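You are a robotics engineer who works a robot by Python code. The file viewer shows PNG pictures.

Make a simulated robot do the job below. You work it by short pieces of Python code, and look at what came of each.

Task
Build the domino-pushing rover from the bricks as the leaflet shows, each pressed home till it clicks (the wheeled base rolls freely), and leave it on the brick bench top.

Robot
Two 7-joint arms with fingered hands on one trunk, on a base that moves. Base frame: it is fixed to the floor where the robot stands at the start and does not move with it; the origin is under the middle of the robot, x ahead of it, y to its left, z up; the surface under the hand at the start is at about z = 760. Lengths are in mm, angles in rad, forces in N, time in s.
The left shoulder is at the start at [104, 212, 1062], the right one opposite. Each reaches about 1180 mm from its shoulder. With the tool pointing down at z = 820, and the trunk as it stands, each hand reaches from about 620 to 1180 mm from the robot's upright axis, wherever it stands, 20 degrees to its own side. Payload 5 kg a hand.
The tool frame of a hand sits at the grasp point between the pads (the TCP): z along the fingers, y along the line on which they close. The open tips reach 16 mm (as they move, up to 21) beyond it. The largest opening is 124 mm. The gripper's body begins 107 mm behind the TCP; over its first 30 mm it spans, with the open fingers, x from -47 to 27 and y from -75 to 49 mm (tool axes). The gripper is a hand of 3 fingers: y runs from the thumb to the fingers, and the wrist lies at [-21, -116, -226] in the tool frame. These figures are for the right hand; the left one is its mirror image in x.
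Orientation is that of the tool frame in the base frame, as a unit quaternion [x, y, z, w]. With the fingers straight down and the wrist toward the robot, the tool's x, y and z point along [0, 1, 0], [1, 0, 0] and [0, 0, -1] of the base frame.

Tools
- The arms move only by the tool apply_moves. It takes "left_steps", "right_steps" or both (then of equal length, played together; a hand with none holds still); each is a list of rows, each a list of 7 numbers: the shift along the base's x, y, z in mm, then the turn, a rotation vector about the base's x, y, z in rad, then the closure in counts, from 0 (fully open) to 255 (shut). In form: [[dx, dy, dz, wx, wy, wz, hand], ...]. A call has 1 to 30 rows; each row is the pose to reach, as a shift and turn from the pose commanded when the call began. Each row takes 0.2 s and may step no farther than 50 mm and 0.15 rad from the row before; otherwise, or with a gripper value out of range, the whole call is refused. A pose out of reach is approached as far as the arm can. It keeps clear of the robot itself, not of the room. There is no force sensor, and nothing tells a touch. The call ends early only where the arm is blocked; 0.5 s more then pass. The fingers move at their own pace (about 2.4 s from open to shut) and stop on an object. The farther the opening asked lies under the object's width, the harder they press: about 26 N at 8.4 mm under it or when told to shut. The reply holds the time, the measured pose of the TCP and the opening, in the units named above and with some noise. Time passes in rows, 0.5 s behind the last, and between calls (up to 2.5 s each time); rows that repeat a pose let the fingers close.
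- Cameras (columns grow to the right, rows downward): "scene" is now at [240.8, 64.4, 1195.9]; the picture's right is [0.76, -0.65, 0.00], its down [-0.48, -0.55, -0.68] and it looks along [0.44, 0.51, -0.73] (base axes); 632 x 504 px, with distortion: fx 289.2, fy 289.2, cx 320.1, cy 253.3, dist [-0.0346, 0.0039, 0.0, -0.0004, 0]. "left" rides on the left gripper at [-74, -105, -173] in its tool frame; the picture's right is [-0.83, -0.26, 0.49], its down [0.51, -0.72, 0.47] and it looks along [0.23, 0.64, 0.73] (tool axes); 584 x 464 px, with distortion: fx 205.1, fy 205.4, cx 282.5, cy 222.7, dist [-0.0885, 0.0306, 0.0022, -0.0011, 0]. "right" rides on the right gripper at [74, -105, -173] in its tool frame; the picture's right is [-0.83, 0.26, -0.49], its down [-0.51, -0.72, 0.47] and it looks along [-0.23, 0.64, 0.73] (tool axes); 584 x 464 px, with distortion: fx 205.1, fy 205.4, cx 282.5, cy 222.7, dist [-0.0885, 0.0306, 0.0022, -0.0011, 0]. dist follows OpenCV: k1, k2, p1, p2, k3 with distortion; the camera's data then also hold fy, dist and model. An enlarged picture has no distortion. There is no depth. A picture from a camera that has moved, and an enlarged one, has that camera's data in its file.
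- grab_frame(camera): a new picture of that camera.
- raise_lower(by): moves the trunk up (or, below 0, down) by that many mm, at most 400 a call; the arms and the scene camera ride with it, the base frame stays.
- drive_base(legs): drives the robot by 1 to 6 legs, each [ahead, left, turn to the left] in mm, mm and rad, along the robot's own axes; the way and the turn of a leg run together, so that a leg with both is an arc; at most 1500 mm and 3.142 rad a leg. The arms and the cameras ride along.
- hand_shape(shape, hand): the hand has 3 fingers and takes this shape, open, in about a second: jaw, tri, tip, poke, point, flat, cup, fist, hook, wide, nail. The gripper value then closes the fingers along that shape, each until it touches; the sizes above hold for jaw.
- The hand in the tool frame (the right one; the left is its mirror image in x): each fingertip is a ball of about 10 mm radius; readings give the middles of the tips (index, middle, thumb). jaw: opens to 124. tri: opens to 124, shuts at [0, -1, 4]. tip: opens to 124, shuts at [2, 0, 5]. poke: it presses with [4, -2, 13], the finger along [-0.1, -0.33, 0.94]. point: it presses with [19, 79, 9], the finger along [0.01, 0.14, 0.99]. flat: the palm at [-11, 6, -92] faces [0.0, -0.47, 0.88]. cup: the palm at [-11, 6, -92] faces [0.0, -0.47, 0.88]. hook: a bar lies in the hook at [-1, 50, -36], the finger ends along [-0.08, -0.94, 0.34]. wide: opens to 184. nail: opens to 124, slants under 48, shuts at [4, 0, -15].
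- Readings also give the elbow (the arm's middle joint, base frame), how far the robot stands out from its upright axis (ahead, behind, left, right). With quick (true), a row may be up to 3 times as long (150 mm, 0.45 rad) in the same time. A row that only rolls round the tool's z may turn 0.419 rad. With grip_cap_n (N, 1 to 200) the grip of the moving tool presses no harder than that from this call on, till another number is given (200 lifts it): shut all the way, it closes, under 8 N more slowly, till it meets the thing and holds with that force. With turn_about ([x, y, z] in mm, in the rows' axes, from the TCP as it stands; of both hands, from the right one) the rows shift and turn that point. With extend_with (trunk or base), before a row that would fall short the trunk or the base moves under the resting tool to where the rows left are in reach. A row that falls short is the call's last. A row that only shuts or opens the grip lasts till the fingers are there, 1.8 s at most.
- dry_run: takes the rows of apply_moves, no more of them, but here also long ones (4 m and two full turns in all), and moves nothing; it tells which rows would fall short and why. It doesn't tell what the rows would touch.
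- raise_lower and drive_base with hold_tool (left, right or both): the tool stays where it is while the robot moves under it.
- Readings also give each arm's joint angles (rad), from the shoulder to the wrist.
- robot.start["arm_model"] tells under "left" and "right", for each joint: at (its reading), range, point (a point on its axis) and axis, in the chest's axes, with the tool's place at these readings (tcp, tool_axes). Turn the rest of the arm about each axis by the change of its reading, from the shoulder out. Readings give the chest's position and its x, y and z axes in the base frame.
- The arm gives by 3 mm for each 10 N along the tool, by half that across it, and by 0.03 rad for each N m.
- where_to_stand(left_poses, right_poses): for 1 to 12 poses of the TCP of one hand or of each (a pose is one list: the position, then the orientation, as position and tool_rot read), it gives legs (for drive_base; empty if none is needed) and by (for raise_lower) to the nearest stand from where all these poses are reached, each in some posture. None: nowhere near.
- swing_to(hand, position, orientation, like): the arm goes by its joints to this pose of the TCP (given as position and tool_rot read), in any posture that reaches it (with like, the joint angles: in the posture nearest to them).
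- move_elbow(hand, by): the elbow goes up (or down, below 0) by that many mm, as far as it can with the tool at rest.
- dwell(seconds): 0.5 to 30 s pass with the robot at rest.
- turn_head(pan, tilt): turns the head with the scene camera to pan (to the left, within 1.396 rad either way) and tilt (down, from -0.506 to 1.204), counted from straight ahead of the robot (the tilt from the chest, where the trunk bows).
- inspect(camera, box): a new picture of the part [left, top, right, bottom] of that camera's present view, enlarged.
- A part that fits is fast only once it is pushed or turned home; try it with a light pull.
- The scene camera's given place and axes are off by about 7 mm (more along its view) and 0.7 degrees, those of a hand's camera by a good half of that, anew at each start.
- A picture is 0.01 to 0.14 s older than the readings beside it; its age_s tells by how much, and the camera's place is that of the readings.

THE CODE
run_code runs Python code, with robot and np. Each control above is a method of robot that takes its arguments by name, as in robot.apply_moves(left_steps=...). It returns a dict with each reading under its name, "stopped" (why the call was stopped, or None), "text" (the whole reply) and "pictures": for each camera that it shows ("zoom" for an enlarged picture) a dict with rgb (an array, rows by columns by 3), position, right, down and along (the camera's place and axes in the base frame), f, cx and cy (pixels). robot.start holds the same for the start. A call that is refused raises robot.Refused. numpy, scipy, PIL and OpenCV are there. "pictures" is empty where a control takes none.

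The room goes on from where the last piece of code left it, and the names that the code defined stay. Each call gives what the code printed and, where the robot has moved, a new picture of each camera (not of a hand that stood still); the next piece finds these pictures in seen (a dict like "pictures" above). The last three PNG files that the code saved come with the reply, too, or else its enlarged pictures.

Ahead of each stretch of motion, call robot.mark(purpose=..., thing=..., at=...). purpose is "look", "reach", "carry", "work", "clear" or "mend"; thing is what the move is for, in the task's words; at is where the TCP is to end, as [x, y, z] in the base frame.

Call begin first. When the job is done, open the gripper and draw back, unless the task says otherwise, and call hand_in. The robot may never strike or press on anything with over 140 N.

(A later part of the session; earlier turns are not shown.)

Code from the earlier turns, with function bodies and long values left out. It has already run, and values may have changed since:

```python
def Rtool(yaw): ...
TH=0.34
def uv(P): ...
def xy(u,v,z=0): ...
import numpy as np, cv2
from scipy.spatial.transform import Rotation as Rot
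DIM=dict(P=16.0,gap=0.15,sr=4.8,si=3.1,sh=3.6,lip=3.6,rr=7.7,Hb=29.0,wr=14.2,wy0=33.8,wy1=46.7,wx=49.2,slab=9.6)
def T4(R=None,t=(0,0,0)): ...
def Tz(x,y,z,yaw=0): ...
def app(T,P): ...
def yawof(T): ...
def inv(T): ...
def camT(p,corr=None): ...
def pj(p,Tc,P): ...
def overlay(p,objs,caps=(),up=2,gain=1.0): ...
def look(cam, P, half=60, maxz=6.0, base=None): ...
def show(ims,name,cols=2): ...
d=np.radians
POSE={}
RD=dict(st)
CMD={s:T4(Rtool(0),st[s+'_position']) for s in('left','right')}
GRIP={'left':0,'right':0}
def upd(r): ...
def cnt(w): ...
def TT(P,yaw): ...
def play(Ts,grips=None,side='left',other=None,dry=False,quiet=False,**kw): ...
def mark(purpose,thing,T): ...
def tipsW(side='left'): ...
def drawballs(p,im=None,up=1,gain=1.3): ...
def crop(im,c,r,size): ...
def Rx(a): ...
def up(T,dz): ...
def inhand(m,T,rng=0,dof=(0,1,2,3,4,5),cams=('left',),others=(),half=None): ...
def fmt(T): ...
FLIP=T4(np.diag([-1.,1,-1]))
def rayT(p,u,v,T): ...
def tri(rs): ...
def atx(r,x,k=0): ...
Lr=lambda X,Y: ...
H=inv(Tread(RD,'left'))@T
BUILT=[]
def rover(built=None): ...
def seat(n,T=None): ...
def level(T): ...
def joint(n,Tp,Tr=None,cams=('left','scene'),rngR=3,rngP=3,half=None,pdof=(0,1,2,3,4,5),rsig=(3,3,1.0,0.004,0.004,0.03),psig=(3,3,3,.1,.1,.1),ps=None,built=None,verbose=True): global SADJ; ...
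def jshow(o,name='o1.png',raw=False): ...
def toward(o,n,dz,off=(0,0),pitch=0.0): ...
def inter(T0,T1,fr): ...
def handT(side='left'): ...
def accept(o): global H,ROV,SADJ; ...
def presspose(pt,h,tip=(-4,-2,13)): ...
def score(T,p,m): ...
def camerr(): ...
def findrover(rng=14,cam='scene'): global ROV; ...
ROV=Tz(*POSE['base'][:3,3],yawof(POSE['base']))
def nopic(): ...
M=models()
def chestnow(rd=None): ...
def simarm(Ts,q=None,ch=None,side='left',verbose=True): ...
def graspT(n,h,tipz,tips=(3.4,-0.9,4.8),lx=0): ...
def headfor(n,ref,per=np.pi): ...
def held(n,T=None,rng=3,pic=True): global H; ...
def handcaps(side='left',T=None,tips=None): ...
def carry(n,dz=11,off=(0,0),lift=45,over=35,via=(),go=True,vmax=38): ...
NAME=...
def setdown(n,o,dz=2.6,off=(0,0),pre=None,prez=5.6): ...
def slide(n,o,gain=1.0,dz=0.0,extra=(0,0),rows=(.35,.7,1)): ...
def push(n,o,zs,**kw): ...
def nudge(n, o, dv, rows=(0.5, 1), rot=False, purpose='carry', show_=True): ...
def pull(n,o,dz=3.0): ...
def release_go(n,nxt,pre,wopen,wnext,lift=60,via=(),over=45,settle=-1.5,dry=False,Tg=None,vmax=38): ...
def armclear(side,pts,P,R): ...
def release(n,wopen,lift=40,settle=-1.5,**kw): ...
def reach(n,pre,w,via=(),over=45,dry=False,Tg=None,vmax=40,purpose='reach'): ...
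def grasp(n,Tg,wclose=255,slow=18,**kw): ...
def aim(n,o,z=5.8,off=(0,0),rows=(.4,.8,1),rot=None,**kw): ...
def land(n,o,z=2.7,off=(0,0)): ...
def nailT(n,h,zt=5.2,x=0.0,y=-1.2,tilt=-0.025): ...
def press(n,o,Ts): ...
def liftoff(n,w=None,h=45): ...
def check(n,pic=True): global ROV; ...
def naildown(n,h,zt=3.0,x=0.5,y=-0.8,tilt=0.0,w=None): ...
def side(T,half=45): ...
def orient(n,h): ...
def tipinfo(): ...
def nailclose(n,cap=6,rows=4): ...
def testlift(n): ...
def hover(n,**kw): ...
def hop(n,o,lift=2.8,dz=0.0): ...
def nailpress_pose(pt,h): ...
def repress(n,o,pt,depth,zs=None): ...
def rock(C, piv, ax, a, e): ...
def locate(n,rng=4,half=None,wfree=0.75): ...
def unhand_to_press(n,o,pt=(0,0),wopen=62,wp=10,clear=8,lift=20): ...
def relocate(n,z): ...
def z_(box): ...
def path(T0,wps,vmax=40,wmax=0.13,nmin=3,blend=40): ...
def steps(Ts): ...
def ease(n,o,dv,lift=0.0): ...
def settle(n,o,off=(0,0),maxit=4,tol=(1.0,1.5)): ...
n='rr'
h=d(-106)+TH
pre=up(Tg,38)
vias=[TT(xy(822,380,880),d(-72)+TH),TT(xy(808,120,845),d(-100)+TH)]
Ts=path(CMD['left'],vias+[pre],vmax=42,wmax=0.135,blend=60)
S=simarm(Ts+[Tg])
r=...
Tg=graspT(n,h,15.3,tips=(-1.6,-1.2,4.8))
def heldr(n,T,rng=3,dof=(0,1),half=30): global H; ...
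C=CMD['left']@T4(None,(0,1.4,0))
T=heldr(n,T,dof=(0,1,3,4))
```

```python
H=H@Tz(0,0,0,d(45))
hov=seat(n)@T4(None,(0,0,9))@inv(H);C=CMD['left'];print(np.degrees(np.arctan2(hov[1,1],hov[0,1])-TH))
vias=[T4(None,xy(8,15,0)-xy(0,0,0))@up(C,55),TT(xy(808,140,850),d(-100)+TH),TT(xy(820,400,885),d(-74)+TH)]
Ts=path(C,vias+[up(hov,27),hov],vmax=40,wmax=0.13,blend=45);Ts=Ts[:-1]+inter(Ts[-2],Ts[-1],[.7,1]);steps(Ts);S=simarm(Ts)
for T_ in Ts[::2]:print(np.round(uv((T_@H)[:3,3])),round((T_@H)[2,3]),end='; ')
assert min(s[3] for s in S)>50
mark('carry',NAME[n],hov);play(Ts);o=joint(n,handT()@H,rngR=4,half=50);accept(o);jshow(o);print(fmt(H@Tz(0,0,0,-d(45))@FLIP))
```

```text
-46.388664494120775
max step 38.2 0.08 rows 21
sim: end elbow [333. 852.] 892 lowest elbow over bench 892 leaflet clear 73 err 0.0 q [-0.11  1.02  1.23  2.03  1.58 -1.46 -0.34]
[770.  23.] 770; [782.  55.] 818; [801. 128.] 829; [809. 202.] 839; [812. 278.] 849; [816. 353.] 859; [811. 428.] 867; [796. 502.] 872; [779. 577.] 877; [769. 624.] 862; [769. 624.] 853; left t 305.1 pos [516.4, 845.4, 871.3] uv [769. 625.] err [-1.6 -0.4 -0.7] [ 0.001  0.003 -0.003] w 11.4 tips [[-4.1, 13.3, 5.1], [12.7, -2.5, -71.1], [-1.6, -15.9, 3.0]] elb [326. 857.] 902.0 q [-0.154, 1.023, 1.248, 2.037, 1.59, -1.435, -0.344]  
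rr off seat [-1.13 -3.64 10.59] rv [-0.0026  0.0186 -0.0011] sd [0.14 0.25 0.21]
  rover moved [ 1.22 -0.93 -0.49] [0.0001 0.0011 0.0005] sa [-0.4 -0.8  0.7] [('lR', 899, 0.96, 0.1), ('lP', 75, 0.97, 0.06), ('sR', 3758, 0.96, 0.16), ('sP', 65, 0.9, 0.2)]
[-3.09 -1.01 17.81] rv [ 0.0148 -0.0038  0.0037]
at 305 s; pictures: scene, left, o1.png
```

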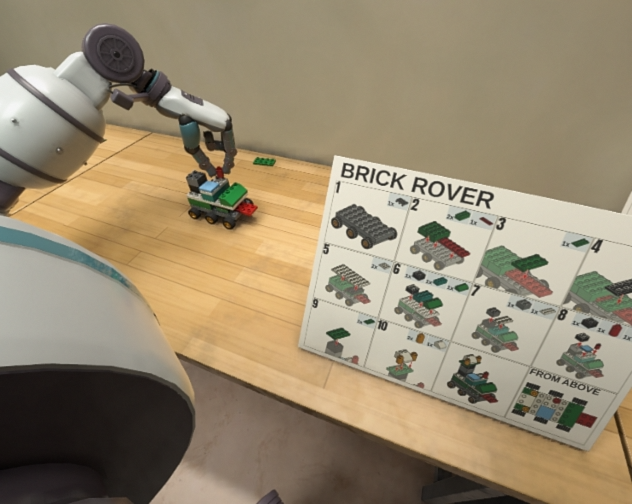

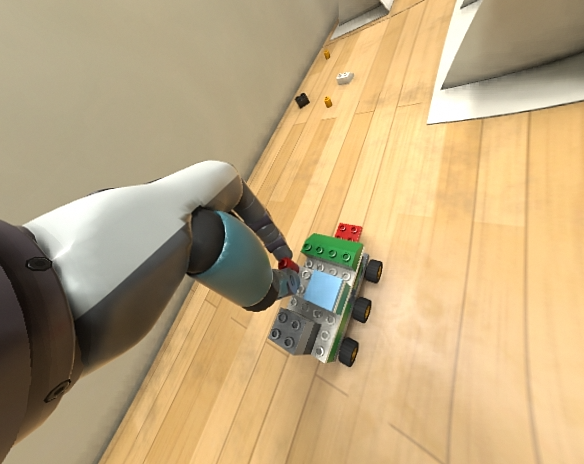

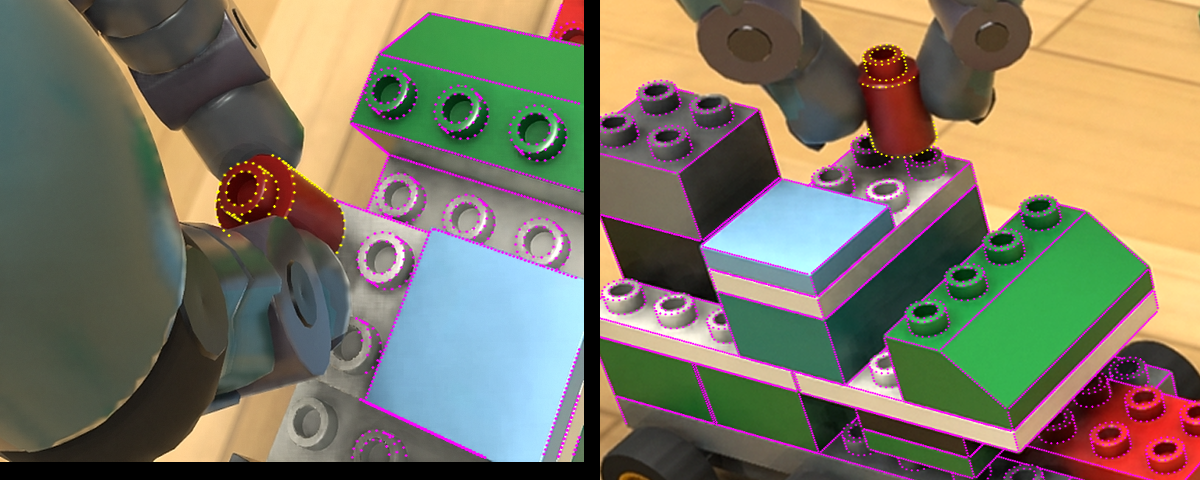

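```python
o=settle(n,o)
```

```text
left t 306.0 pos [520.2, 844.8, 866.9] uv [772. 623.] err [-1.6 -1.1 -0.4] [ 0.001  0.003 -0.003] w 11.4 tips [[-4.1, 13.3, 5.1], [12.7, -2.5, -71.1], [-1.6, -15.9, 3.0]] elb [328. 855.] 901.2 q [-0.152, 1.026, 1.232, 2.032, 1.583, -1.421, -0.346]  
rr off seat [0.32 0.16 5.49] rv [-0.0063  0.0253 -0.0012] sd [0.17 0.29 0.23]
  rover moved [0.45 1.78 0.86] [-0.0003 -0.0001 -0.0005] sa [ 1.2 -1.   1.7] [('lR', 1485, 0.97, 0.11), ('lP', 77, 0.99, 0.08), ('sR', 3703, 0.96, 0.16), ('sP', 61, 0.97, 0.25)]
{'cmd': array([ 1.13,  3.64, -4.69]), 'act': array([ 1.45,  3.8 , -5.1 ]), 'dread': array([ 0.61, -0.21,  0.29]), 'rot': False}
left t 306.9 pos [520.1, 845.5, 863.9] uv [772. 624.] err [-1.4 -0.6 -0.6] [ 0.001  0.003 -0.003] w 11.4 tips [[-4.1, 13.3, 5.1], [12.7, -2.5, -71.1], [-1.6, -15.9, 3.0]] elb [326. 856.] 902.4 q [-0.154, 1.025, 1.229, 2.03, 1.581, -1.419, -0.351]  
rr off seat [-0.04 -0.06  3.42] rv [-0.0149  0.0202 -0.0019] sd [0.17 0.34 0.21]
  rover moved [-3.55  0.08  0.25] [0.0003 0.0006 0.0003] sa [0.3 1.5 2.2] [('lR', 1290, 0.96, 0.11), ('lP', 56, 1.0, 0.07), ('sR', 3668, 0.96, 0.16), ('sP', 63, 0.94, 0.19)]
{'cmd': array([-0.32, -0.16, -2.79]), 'act': array([-0.36, -0.22, -2.07]), 'land': True}
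at 307 s; pictures: scene, left, o1.png
```

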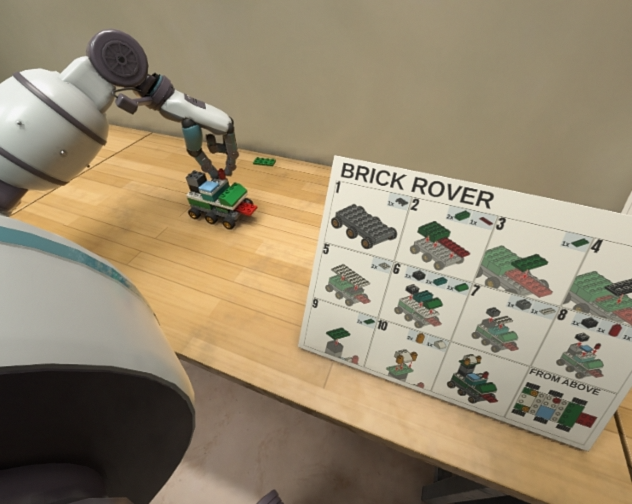

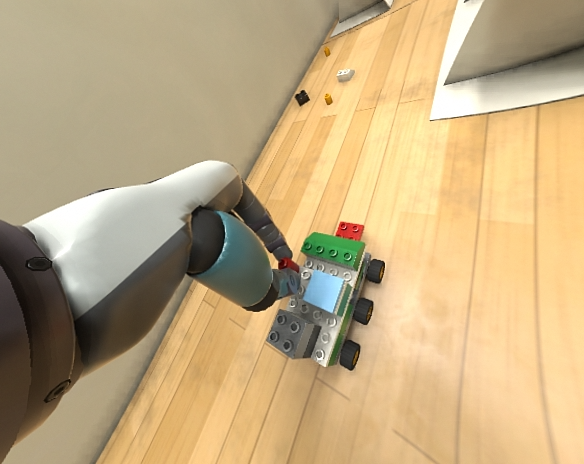

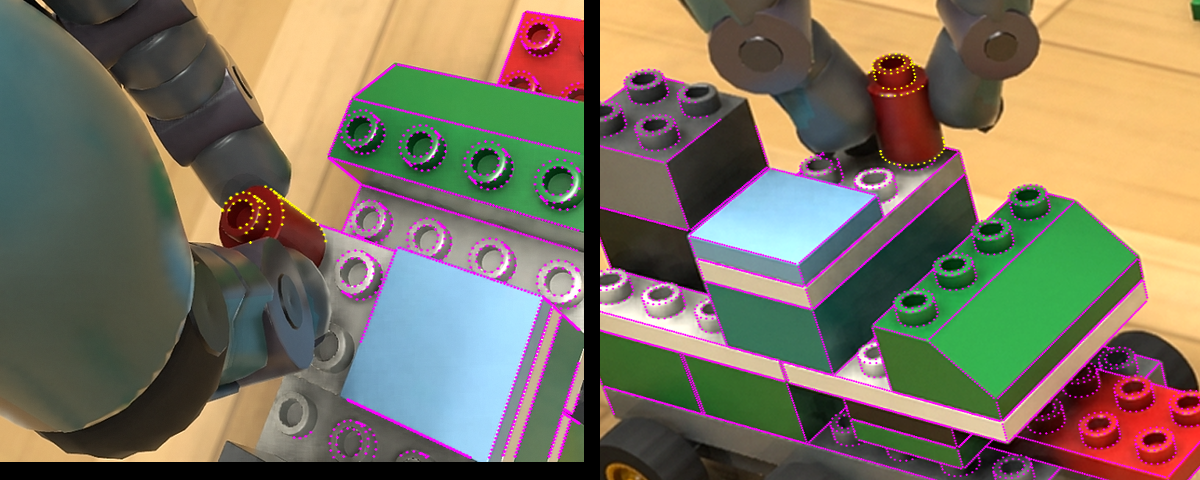

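```python
o=push(n,o,(-2,-4,-6,-7.5));tipinfo();jshow(o,raw=True)
```

```text
left t 308.1 pos [520.9, 843.9, 862.2] uv [773. 622.] err [-0.6 -2.2  5.2] [ 0.001  0.003 -0.003] w 12.3 tips [[-4.0, 14.3, 5.0], [12.7, -2.5, -71.1], [-1.5, -14.6, 2.9]] elb [326. 856.] 902.4 q [-0.154, 1.025, 1.22, 2.03, 1.578, -1.412, -0.351]  
rr off seat [ 0.03 -0.23  1.53] rv [-0.0449  0.0657  0.0004] sd [0.17 0.28 0.26]
  rover moved [ 3.45 -0.31 -0.72] [-0.0006  0.0004 -0.0002] sa [ 1.  -0.1  1.1] [('lR', 1413, 0.97, 0.11), ('lP', 72, 1.0, 0.1), ('sR', 3665, 0.96, 0.16), ('sP', 54, 0.77, 0.23)]
cam-based err [-0.5  -0.81  4.28]
in hand [-3.73 -1.77 16.29] rv [ 0.0744  0.0287 -0.7821]
index, thumb on part [[10.9, 10.5, 12.5], [-11.3, -8.3, 12.4]]
at 308 s; pictures: scene, left, o1.png
```

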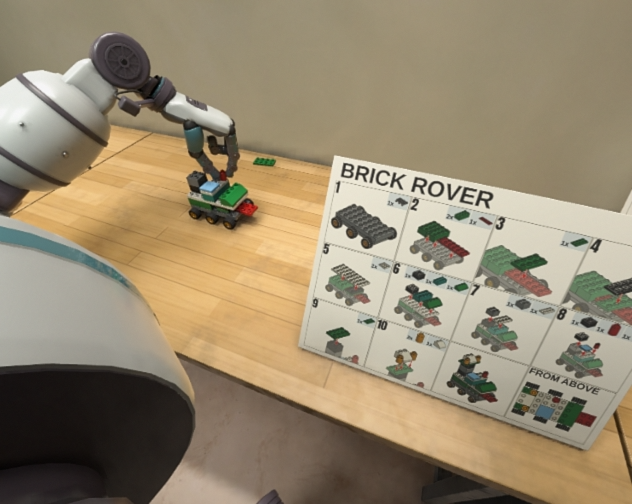

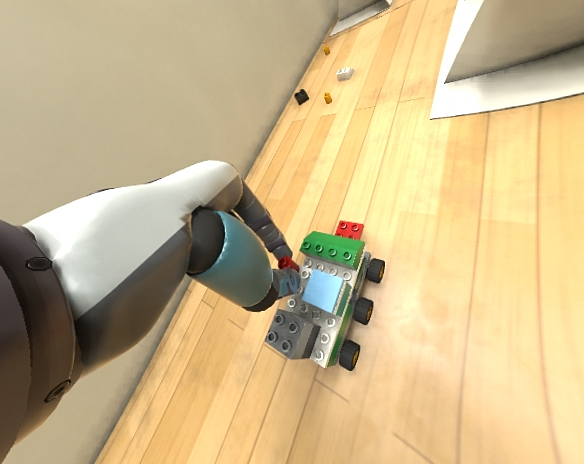

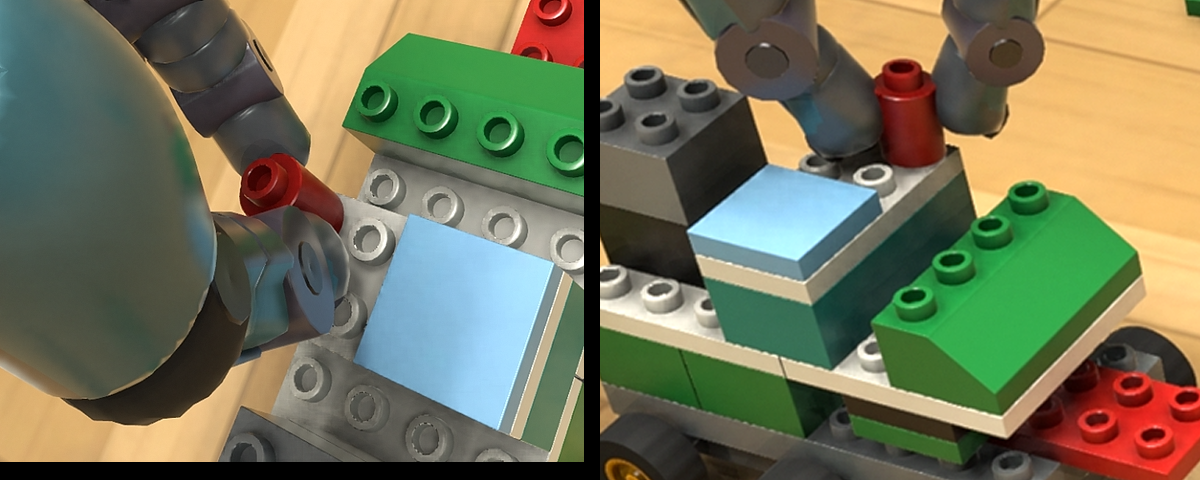

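```python
C=CMD['left'];mark('work',NAME[n],up(C,9))
play([up(C,2.5),up(C,4.6),up(C,4.6),up(C,7),up(C,9)],[255,255,cnt(20),cnt(20),cnt(20)])
o=joint(n,o['Tp'],rngR=4,half=50);accept(o);jshow(o,raw=True);print('tips on seat',np.round(app(inv(seat(n)),tipsW()),1).tolist());print(fmt(H@Tz(0,0,0,-d(45))@FLIP))
```

```text
left t 310.2 pos [521.2, 846.7, 865.0] uv [774. 624.] err [-0.3  0.6 -1. ] [ 0.001  0.003 -0.003] w 17.2 tips [[-3.4, 18.6, 6.2], [12.8, -2.5, -65.1], [-0.7, -19.7, 4.7]] elb [327. 858.] 902.8 q [-0.168, 1.03, 1.237, 2.03, 1.588, -1.41, -0.349]  
rr off seat [-0.15 -0.23  1.23] rv [-0.0883  0.1247 -0.0011] sd [0.14 0.23 0.18]
  rover moved [-3.13 -0.93  0.56] [0.0009 0.0011 0.0012] sa [-0.1 -0.1  1.6] [('lR', 721, 0.96, 0.12), ('lP', 92, 0.99, 0.06), ('sR', 3663, 0.97, 0.16), ('sP', 101, 0.99, 0.2)]
tips on seat [[16.2, 15.8, 14.7], [-9.4, 11.6, 86.3], [-12.8, -9.4, 16.3]]
[-2.78 -3.31 20.85] rv [0.1503 0.0115 0.0052]
at 310 s; pictures: scene, left, o1.png
```

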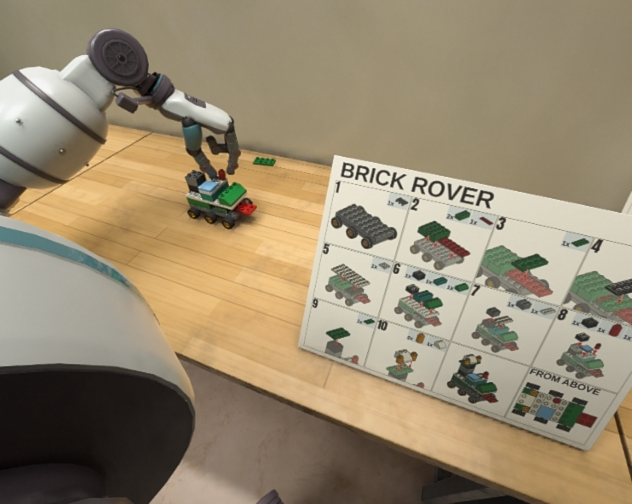

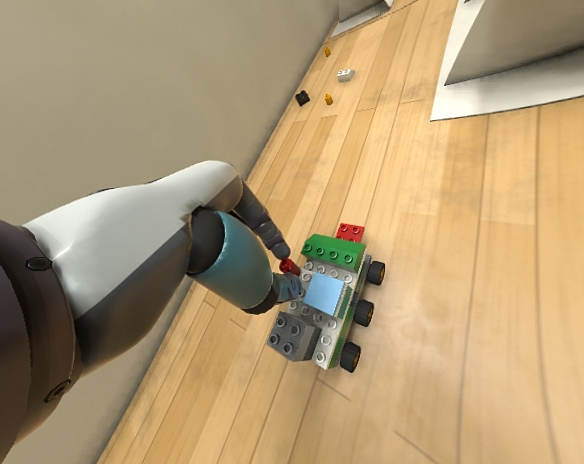

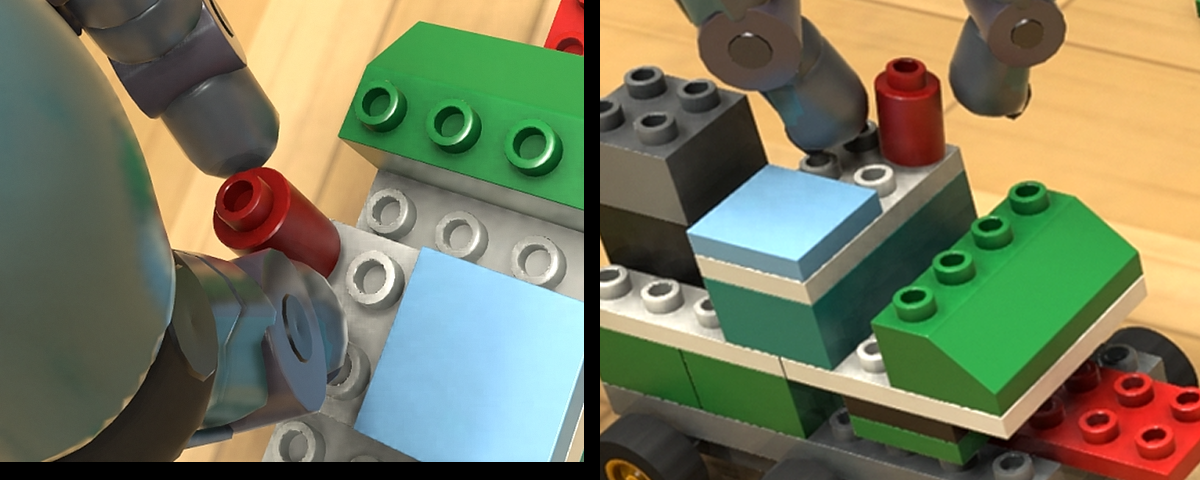

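```python
C=up(CMD['left']@T4(None,(0,-2.6,0)),1.0);mark('work',NAME[n],C)
play([C,C,up(C,-1.0)],[GRIP['left'],255,255],grip_cap_n=16)
o=joint(n,seat(n)@T4(None,(0,0,1.2)),rngR=4,half=50);accept(o);jshow(o,raw=True);print(fmt(H@Tz(0,0,0,-d(45))@FLIP));tipinfo()
```

```text
left t 311.9 pos [519.2, 846.9, 865.0] uv [772. 625.] err [-0.  -0.4 -1. ] [ 0.001  0.003 -0.003] w 9.6 tips [[-3.0, 12.9, 5.4], [13.4, -4.6, -66.5], [-0.3, -16.8, 2.7]] elb [326. 857.] 902.5 q [-0.168, 1.025, 1.239, 2.032, 1.588, -1.414, -0.353]  
rr off seat [0.02 0.22 1.19] rv [-0.0304  0.0938 -0.0051] sd [0.16 0.26 0.22]
  rover moved [-3.09  0.61 -0.85] [-0.      0.0015  0.0051] sa [ 0.4 -1.3  0.9] [('lR', 733, 0.95, 0.12), ('lP', 69, 1.0, 0.07), ('sR', 3683, 0.96, 0.16), ('sP', 67, 0.93, 0.29)]
[ 0.59 -3.24 20.09] rv [0.0884 0.0298 0.0025]
index, thumb on part [[12.6, 8.3, 16.2], [-10.3, -10.9, 16.1]]
at 312 s; pictures: scene, left, o1.png
```

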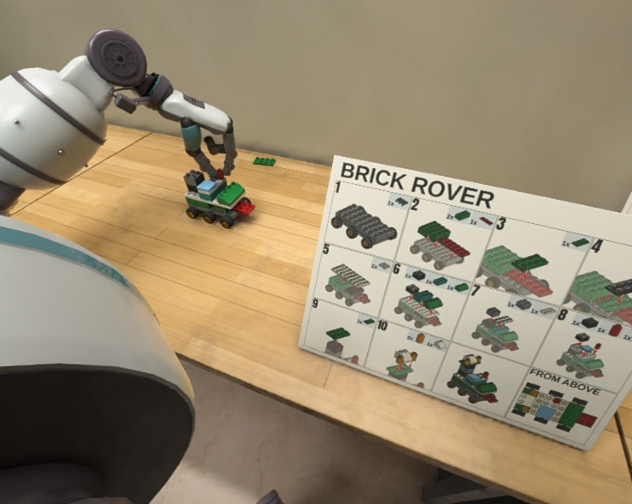

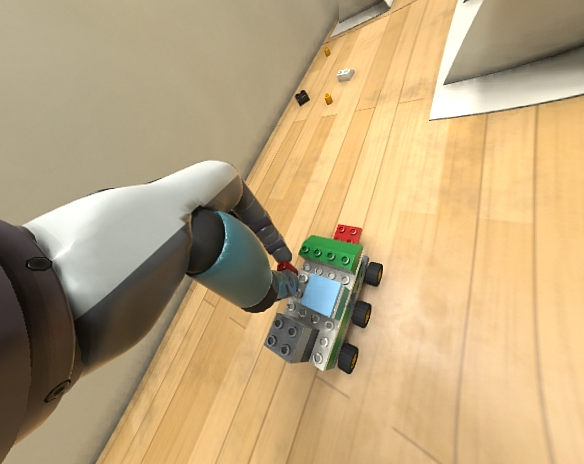

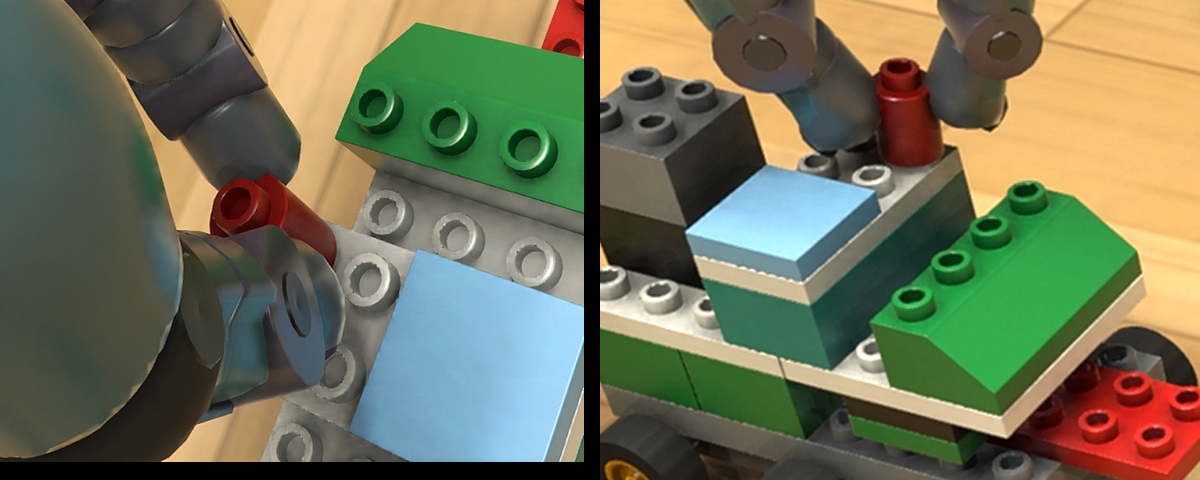

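```python
o=push(n,o,(-1.5,-3,-4.5,-6));tipinfo();jshow(o,raw=True);print(fmt(H@Tz(0,0,0,-d(45))@FLIP))
```

```text
left t 312.9 pos [519.4, 846.7, 863.1] uv [772. 625.] err [ 0.2 -0.6  3.1] [ 0.001 -0.004 -0.   ] w 9.7 tips [[-3.0, 12.9, 5.4], [11.9, -4.3, -71.3], [-0.3, -16.8, 2.7]] elb [322. 857.] 901.8 q [-0.168, 1.021, 1.236, 2.032, 1.585, -1.407, -0.356]  
rr off seat [-0.14  0.    0.69] rv [-0.0233  0.073   0.001 ] sd [0.17 0.3  0.22]
  rover moved [0.44 1.1  0.01] [-0.0007  0.0006 -0.001 ] sa [ 1.2 -0.4  1.2] [('lR', 1319, 0.95, 0.12), ('lP', 58, 0.95, 0.05), ('sR', 3672, 0.97, 0.16), ('sP', 68, 0.96, 0.2)]
cam-based err [ 0.01 -0.27  3.19]
in hand [ 0.54 -2.97 19.37] rv [ 0.0613  0.0445 -0.7886]
index, thumb on part [[12.8, 8.1, 15.1], [-10.2, -11.0, 15.6]]
[ 0.54 -2.97 19.37] rv [ 0.0717  0.0172 -0.0036]
at 313 s; pictures: scene, o1.png
```

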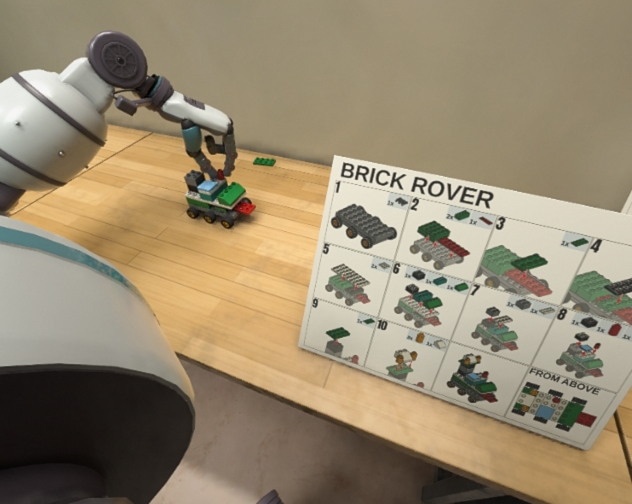

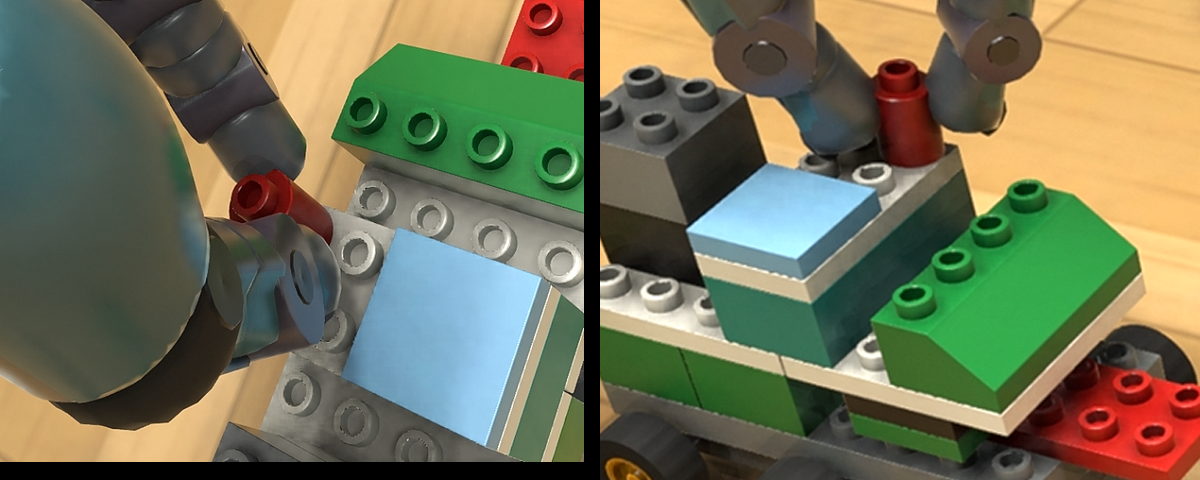

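```python
C=CMD['left'];rv=Rot.from_matrix(o['E'][:3,:3]).as_rotvec();rv[2]=0;ang=np.linalg.norm(rv);ax=ROV[:3,:3]@(rv/ang);dirn=np.array([rv[1],-rv[0],0])/ang
piv=app(seat(n),7.7*dirn);e=np.array([0,0,3.2])
Ts=[up(rock(C,piv,ax,-ang*f,e),-dz) for f,dz in((.4,.3),(.8,.7),(1.1,1.2),(1.1,1.8))]
print([np.round(T_[:3,3]-C[:3,3],1).tolist() for T_ in Ts])
mark('work',NAME[n],Ts[-1]);play(Ts)
o=joint(n,seat(n)@T4(None,(0,0,.3)),rngR=4,half=50);accept(o);jshow(o,raw=True);tipinfo();camerr()
```

```text
[[-0.4, 0.5, -0.5], [-0.7, 1.0, -1.0], [-1.0, 1.4, -1.7], [-1.0, 1.4, -2.3]]
left t 314.0 pos [517.1, 847.3, 863.0] uv [770. 626.] err [-1.2 -1.3  5.3] [0.006 0.003 0.002] w 9.7 tips [[-3.0, 12.9, 5.4], [11.9, -4.3, -71.3], [1.3, -16.0, 2.4]] elb [316. 852.] 886.3 q [-0.141, 0.983, 1.232, 2.016, 1.63, -1.382, -0.386]  
rr off seat [0.05 0.3  0.33] rv [ 0.0055  0.0413 -0.0001] sd [0.16 0.28 0.21]
  rover moved [-1.3  -1.38  0.72] [0.0002 0.0011 0.0001] sa [ 0.  -0.2  1.6] [('lR', 742, 0.97, 0.11), ('lP', 55, 1.0, 0.05), ('sR', 3592, 0.95, 0.16), ('sP', 62, 0.97, 0.26)]
index, thumb on part [[12.6, 7.6, 16.0], [-11.0, -9.8, 15.9]]
cam-based err [-1.75 -0.38  6.41]
at 314 s; pictures: scene, left, o1.png
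```

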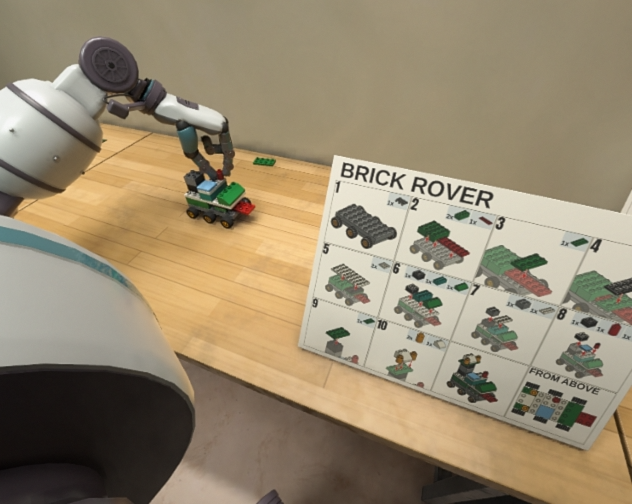

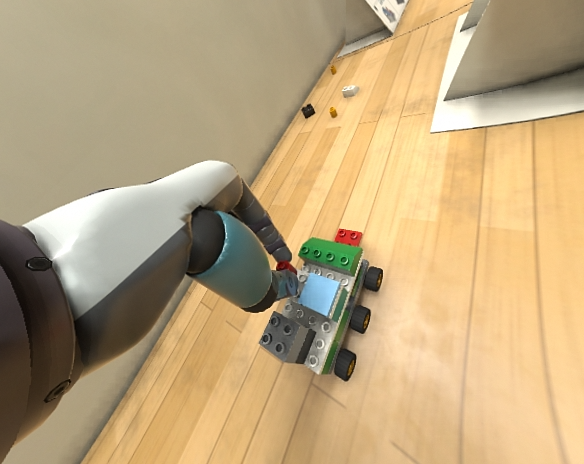

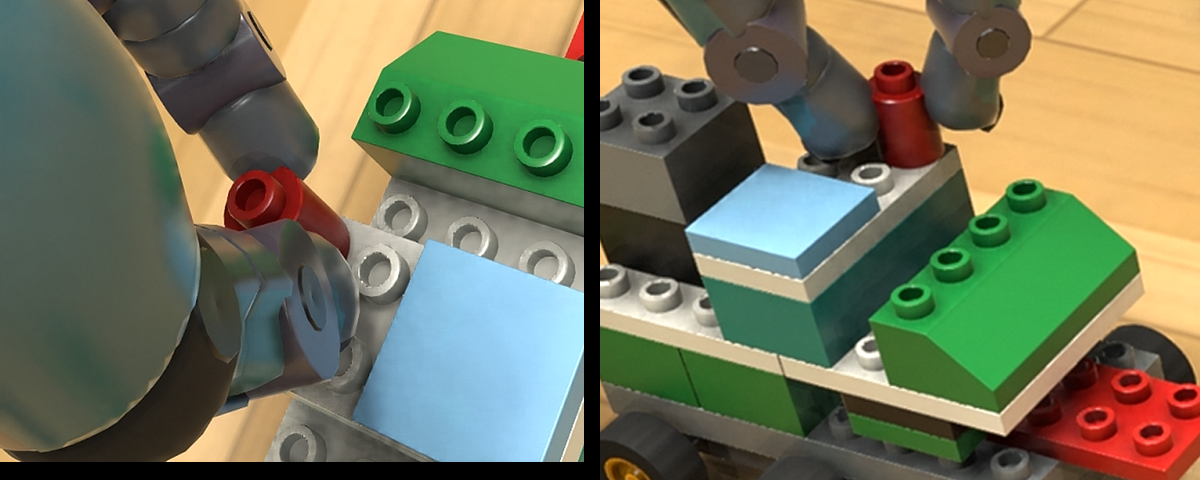

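```python
C=CMD['left'];hR=yawof(ROV)+np.pi/2-d(45);Rn=Rtool(hR)
def overtop(n,dz,pt=(0,0),R=None,tp=(-2.0,-0.6,13.5)):
    top=app(seat(n),(pt[0],pt[1],M[n]['h']+DIM['sh']+dz));return T4(R,top-R@np.array(tp))
B=overtop(n,9,R=Rn);mark('clear',NAME[n],B)
A=up(C,5.8)
Ts=[up(C,3),A,A,up(A,6),up(A,15)]+inter(up(A,15),B,[.6,1])
print([np.round(T_[:3,3]-C[:3,3],1).tolist() for T_ in Ts])
play(Ts,[255,255]+[cnt(22)]*5,grip_cap_n=200)
o=joint(n,seat(n)@T4(None,(0,0,.3)),rngR=4,half=50);accept(o);jshow(o,raw=True)
```

```text
[[0.0, 0.0, 3.0], [0.0, 0.0, 5.8], [0.0, 0.0, 5.8], [0.0, 0.0, 11.8], [0.0, 0.0, 20.8], [-0.9, 1.6, 27.6], [-1.5, 2.7, 32.1]]
left t 316.7 pos [515.1, 851.6, 888.1] uv [770. 631.] err [-1.7  0.3 -1.7] [ 0.003 -0.001  0.003] w 23.8 tips [[-2.1, 21.0, 5.0], [12.4, -3.5, -57.1], [0.2, -21.5, 3.2]] elb [334. 856.] 908.8 q [-0.157, 1.044, 1.283, 2.014, 1.618, -1.466, -0.339]  
rr off seat [ 9.88 -1.23  0.24] rv [-0.0189 -0.0177  0.001 ] sd [0.24 0.54 0.74]
  rover moved [-6.16  0.9   0.54] [ 0.0014 -0.0005 -0.001 ] sa [-0.5  0.5  3.2] [('lR', 398, 0.37, 0.1), ('lP', 29, 0.31, 0.08), ('sR', 2040, 0.52, 0.18), ('sP', 7, 0.06, 0.38)]
at 317 s; pictures: scene, left, o1.png
```

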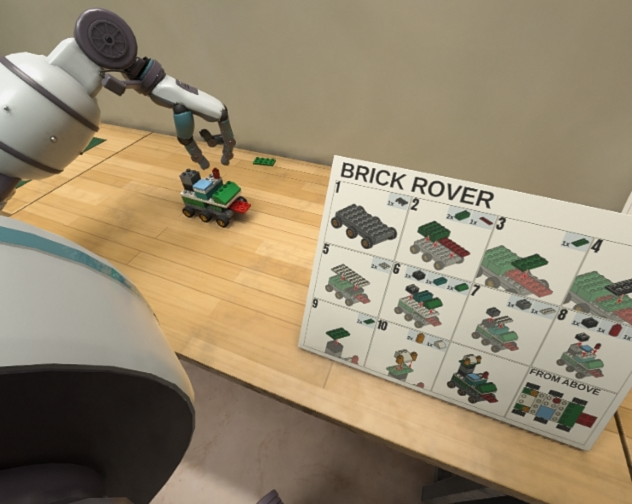

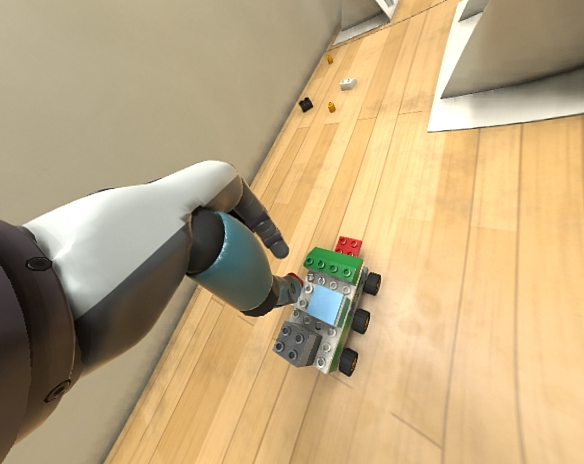

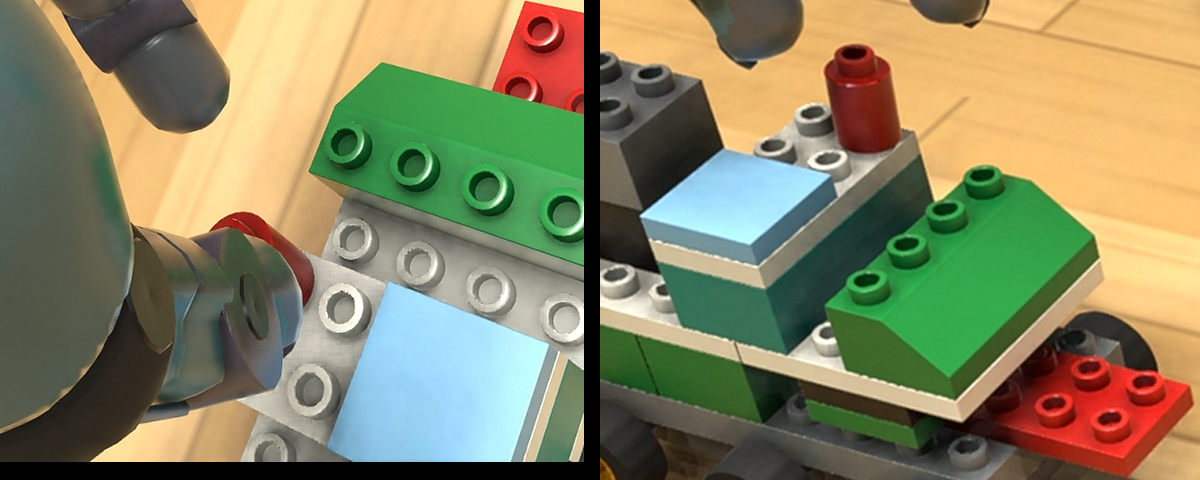

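```python
SADJ=np.array([0.3,0,1.3]);BUILT.append(n);findrover(16);BUILT.pop()
o=joint(n,seat(n),rngR=2,rngP=0,half=50,verbose=False);accept(o);o=joint(n,seat(n),rngR=0,rngP=0,ps=o['ps']);accept(o);jshow(o);print(uv(ROV[:3,3]),yawof(ROV))
p=look('scene',seat(n)[:3,3]+[0,0,10],30);c=pj(p,camT(p),seat(n)[:3,3]+[0,0,10])[0]
show([crop(p['rgb'],c,70,560)],'o2.png')
```

```text
rover moved [-4.3 -1.5  0. ] -0.0001 [(0.16, 0.96)]
rr off seat [-0.12 -0.08  0.82] rv [-0.0388  0.0802 -0.0003] sd [0.15 0.23 0.2 ]
  rover moved [-0.02  0.   -0.  ] [0.     0.0008 0.0003] sa [ 1.  -1.3  2.1] [('lR', 1013, 0.98, 0.12), ('lP', 44, 0.94, 0.06), ('sR', 3754, 0.96, 0.15), ('sP', 105, 0.96, 0.19)]
[746.38691749 648.10132739] -1.2525156456402682
at 317 s; pictures: o1.png, o2.png
```

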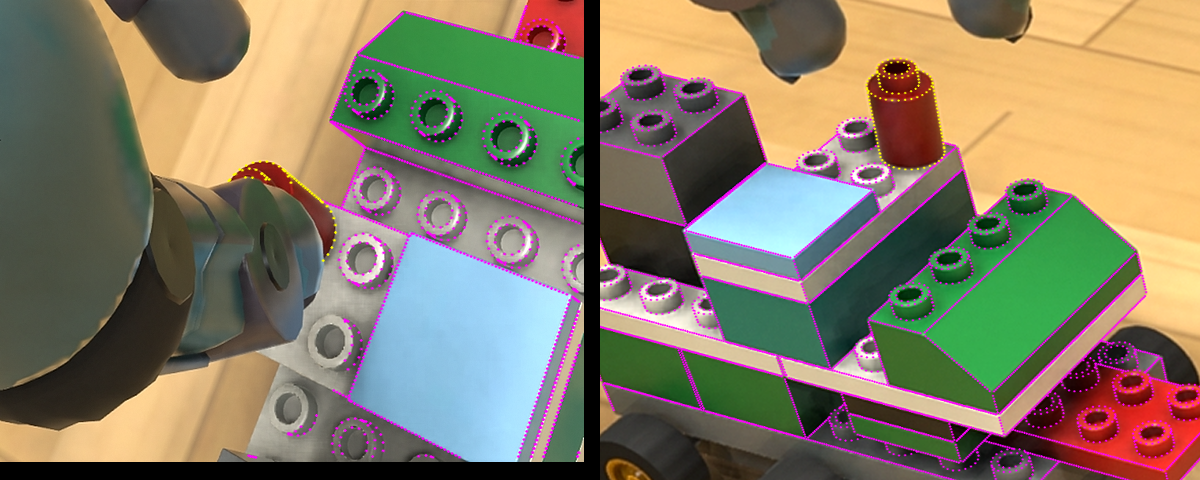

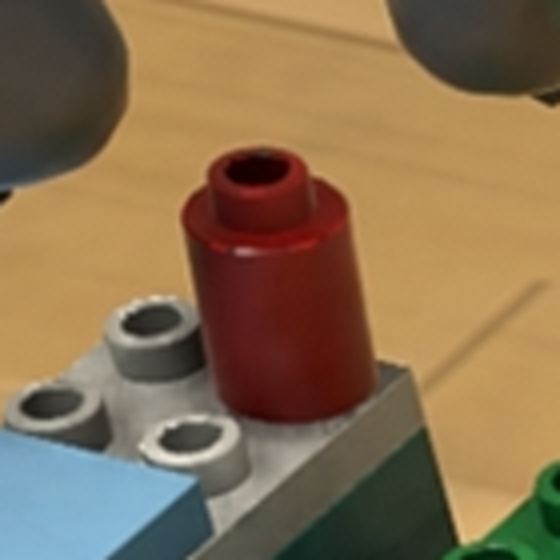

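```python
Rn=Rtool(yawof(ROV)+np.pi/2-d(45));B=overtop(n,6,pt=(0.8,0.4),R=Rn);mark('work',NAME[n],up(B,-6))
play(inter(CMD['left'],up(B,2),[.35,.75,1])+[B],255,grip_cap_n=200)
o=joint(n,o['Tp'],rngR=3,rngP=0,half=50);accept(o);jshow(o,raw=True)
Th=handT();tp=np.array(RD['left_fingertips']);print('tips on seat',np.round(app(inv(seat(n))@Th,tp),1).tolist())
print('top in tool',np.round(app(inv(Th)@o['Tp'],(0,0,23.4)),1))
```

```text
left t 317.9 pos [513.2, 860.9, 885.8] uv [771. 640.] err [-1.7  0.2 -1.6] [ 0.003 -0.001  0.002] w 0.2 tips [[-3.2, 9.6, 6.3], [12.4, -3.5, -57.1], [0.1, -7.8, 3.4]] elb [332. 857.] 909.3 q [-0.155, 1.038, 1.285, 1.997, 1.62, -1.471, -0.361]  
rr off seat [ 0.37 -0.75  1.81] rv [-0.0138  0.1233  0.002 ] sd [0.27 0.33 0.33]
  rover moved [-1.05  1.94 -0.09] [-0.      0.0009 -0.0003] sa [2.3 0.1 2.4] [('lR', 1209, 0.97, 0.09), ('lP', 16, 0.41, 0.19), ('sR', 3778, 0.97, 0.15), ('sP', 87, 0.93, 0.17)]
tips on seat [[9.2, 5.7, 36.8], [-10.9, 7.5, 100.3], [-5.5, -4.3, 39.8]]
top in tool [-3.4  1.2 18.2]
at 318 s; pictures: scene, left, o1.png
```

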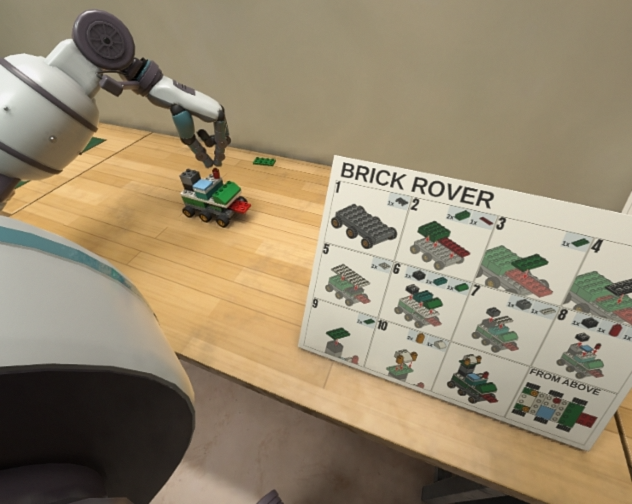

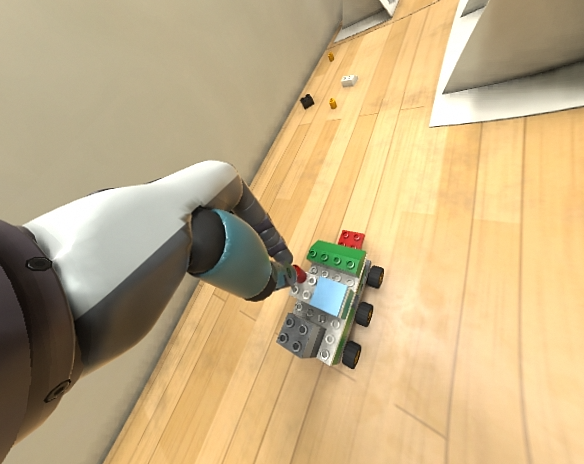

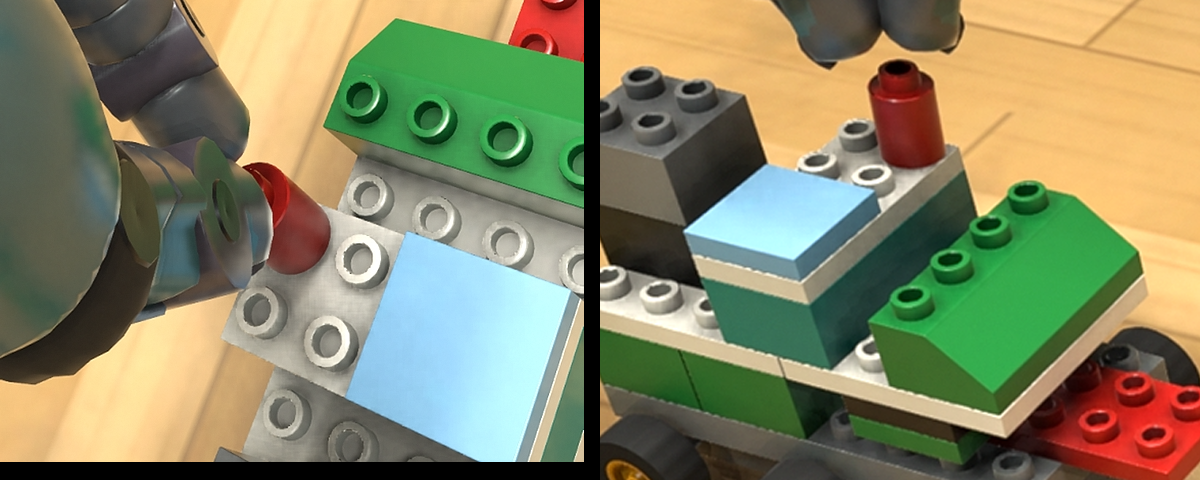

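```python
C=CMD['left'];G=T4(None,(-1.5,0.5,13));B=C@G@Rx(-0.08)@inv(G)
B=T4(None,ROV[:3,:3]@np.array([-0.6,-0.4,0]))@B
Ts=[up(inter(C,B,[.6])[0],-1.5),up(B,-3.5),up(B,-6),up(B,-8.5),up(B,-10.5)]
mark('work',NAME[n],Ts[-1]);play(Ts)
o=joint(n,seat(n),rngR=4,rngP=0,half=50,verbose=False);accept(o);o=joint(n,seat(n),rngR=0,rngP=0,ps=o['ps']);accept(o);jshow(o,raw=True);camerr()
print('tips on seat',np.round(app(inv(seat(n))@handT(),np.array(RD['left_fingertips'])),1).tolist())
```

```text
left t 319.4 pos [513.0, 861.6, 879.4] uv [771. 641.] err [-0.4 -0.   2.6] [0.006 0.001 0.   ] w 0.2 tips [[-4.2, 7.1, 5.1], [12.1, -3.7, -70.8], [2.4, -4.9, 3.4]] elb [319. 851.] 885.8 q [-0.131, 0.983, 1.272, 2.009, 1.63, -1.422, -0.403]  
rr off seat [-0.14 -0.17  1.09] rv [-0.039   0.085  -0.0003] sd [0.14 0.19 0.23]
  rover moved [ 0.01  0.05 -0.09] [0.0002 0.001  0.0002] sa [ 1.  -0.7  1.5] [('lR', 1167, 0.95, 0.11), ('lP', 38, 1.0, 0.03), ('sR', 3755, 0.96, 0.15), ('sP', 63, 0.98, 0.14)]
cam-based err [-1.57 -0.82  3.32]
tips on seat [[6.9, 1.4, 31.7], [-15.9, 1.1, 106.7], [-6.3, -2.5, 32.6]]
at 319 s; pictures: scene, left, o1.png
```

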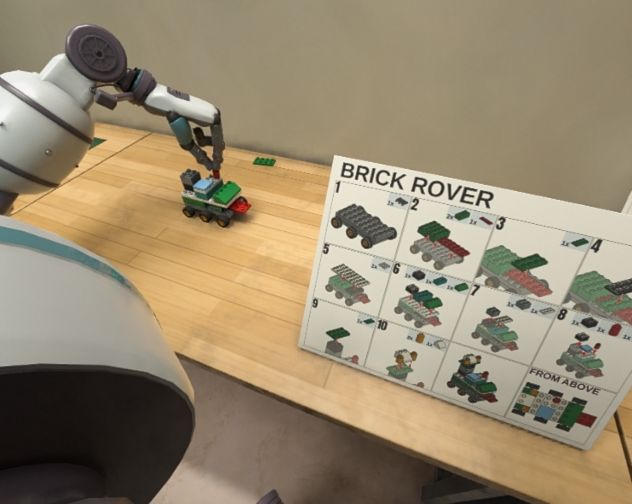

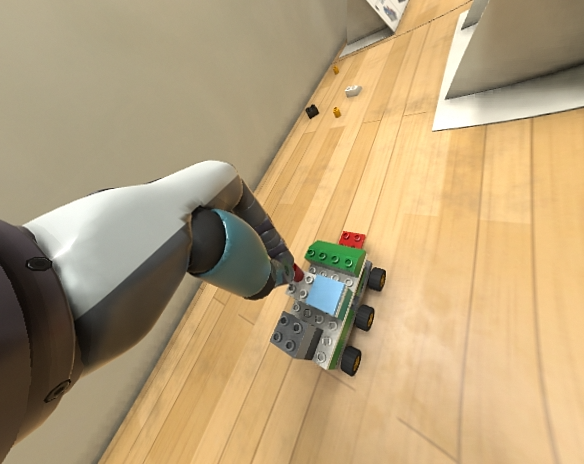

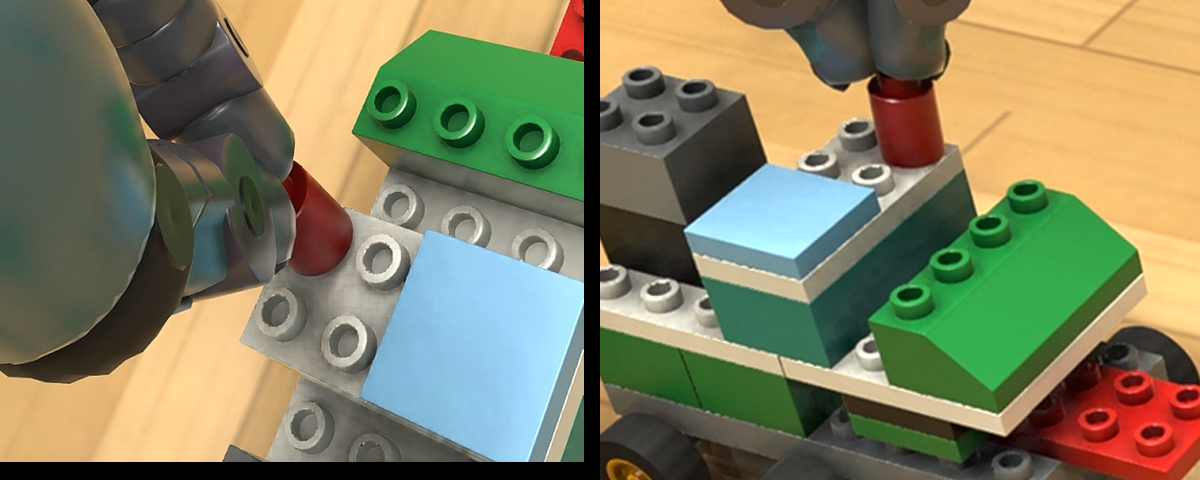

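```python
C=CMD['left'];sh=ROV[:3,:3]@np.array([-6.4,-1.1,0]);A=up(C,8.5);B=T4(None,sh)@A
Ts=[up(C,3),up(C,7.5),T4(None,sh*.6)@A,B,up(B,-3),up(B,-6),up(B,-8.5),up(B,-10)]
mark('work',NAME[n],Ts[-1]);play(Ts)
BUILT.append(n);findrover(8);BUILT.pop()
o=joint(n,seat(n),rngR=2,rngP=0,half=50,verbose=False);accept(o);o=joint(n,seat(n),rngR=0,rngP=0,ps=o['ps']);accept(o);jshow(o,raw=True);camerr()
print('tips on seat',np.round(app(inv(seat(n))@handT(),np.array(RD['left_fingertips'])),1).tolist())
```

```text
left t 321.2 pos [508.1, 865.9, 881.5] uv [768. 647.] err [-2.2 -1.4  6.2] [ 0.006 -0.001 -0.001] w 0.2 tips [[-4.2, 7.1, 5.1], [12.1, -3.7, -70.8], [2.4, -4.9, 3.4]] elb [314. 852.] 887.1 q [-0.138, 0.981, 1.286, 2.0, 1.639, -1.422, -0.415]  
rover moved [ 3.1 -0.3  0. ] -0.0018 [(0.15, 0.97)]
rr off seat [-0.07 -0.15  0.44] rv [-0.0039  0.0027  0.    ] sd [0.12 0.18 0.21]
  rover moved [ 0.    0.   -0.01] [-0.0008  0.0007 -0.    ] sa [ 0.4 -0.3  1.3] [('lR', 1200, 0.96, 0.1), ('lP', 50, 0.98, 0.03), ('sR', 3765, 0.97, 0.16), ('sP', 83, 0.98, 0.17)]
cam-based err [-1.72 -1.17  7.05]
tips on seat [[-1.5, 0.6, 34.3], [-24.4, 0.0, 109.2], [-14.7, -3.3, 35.1]]
at 321 s; pictures: scene, left, o1.png
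```

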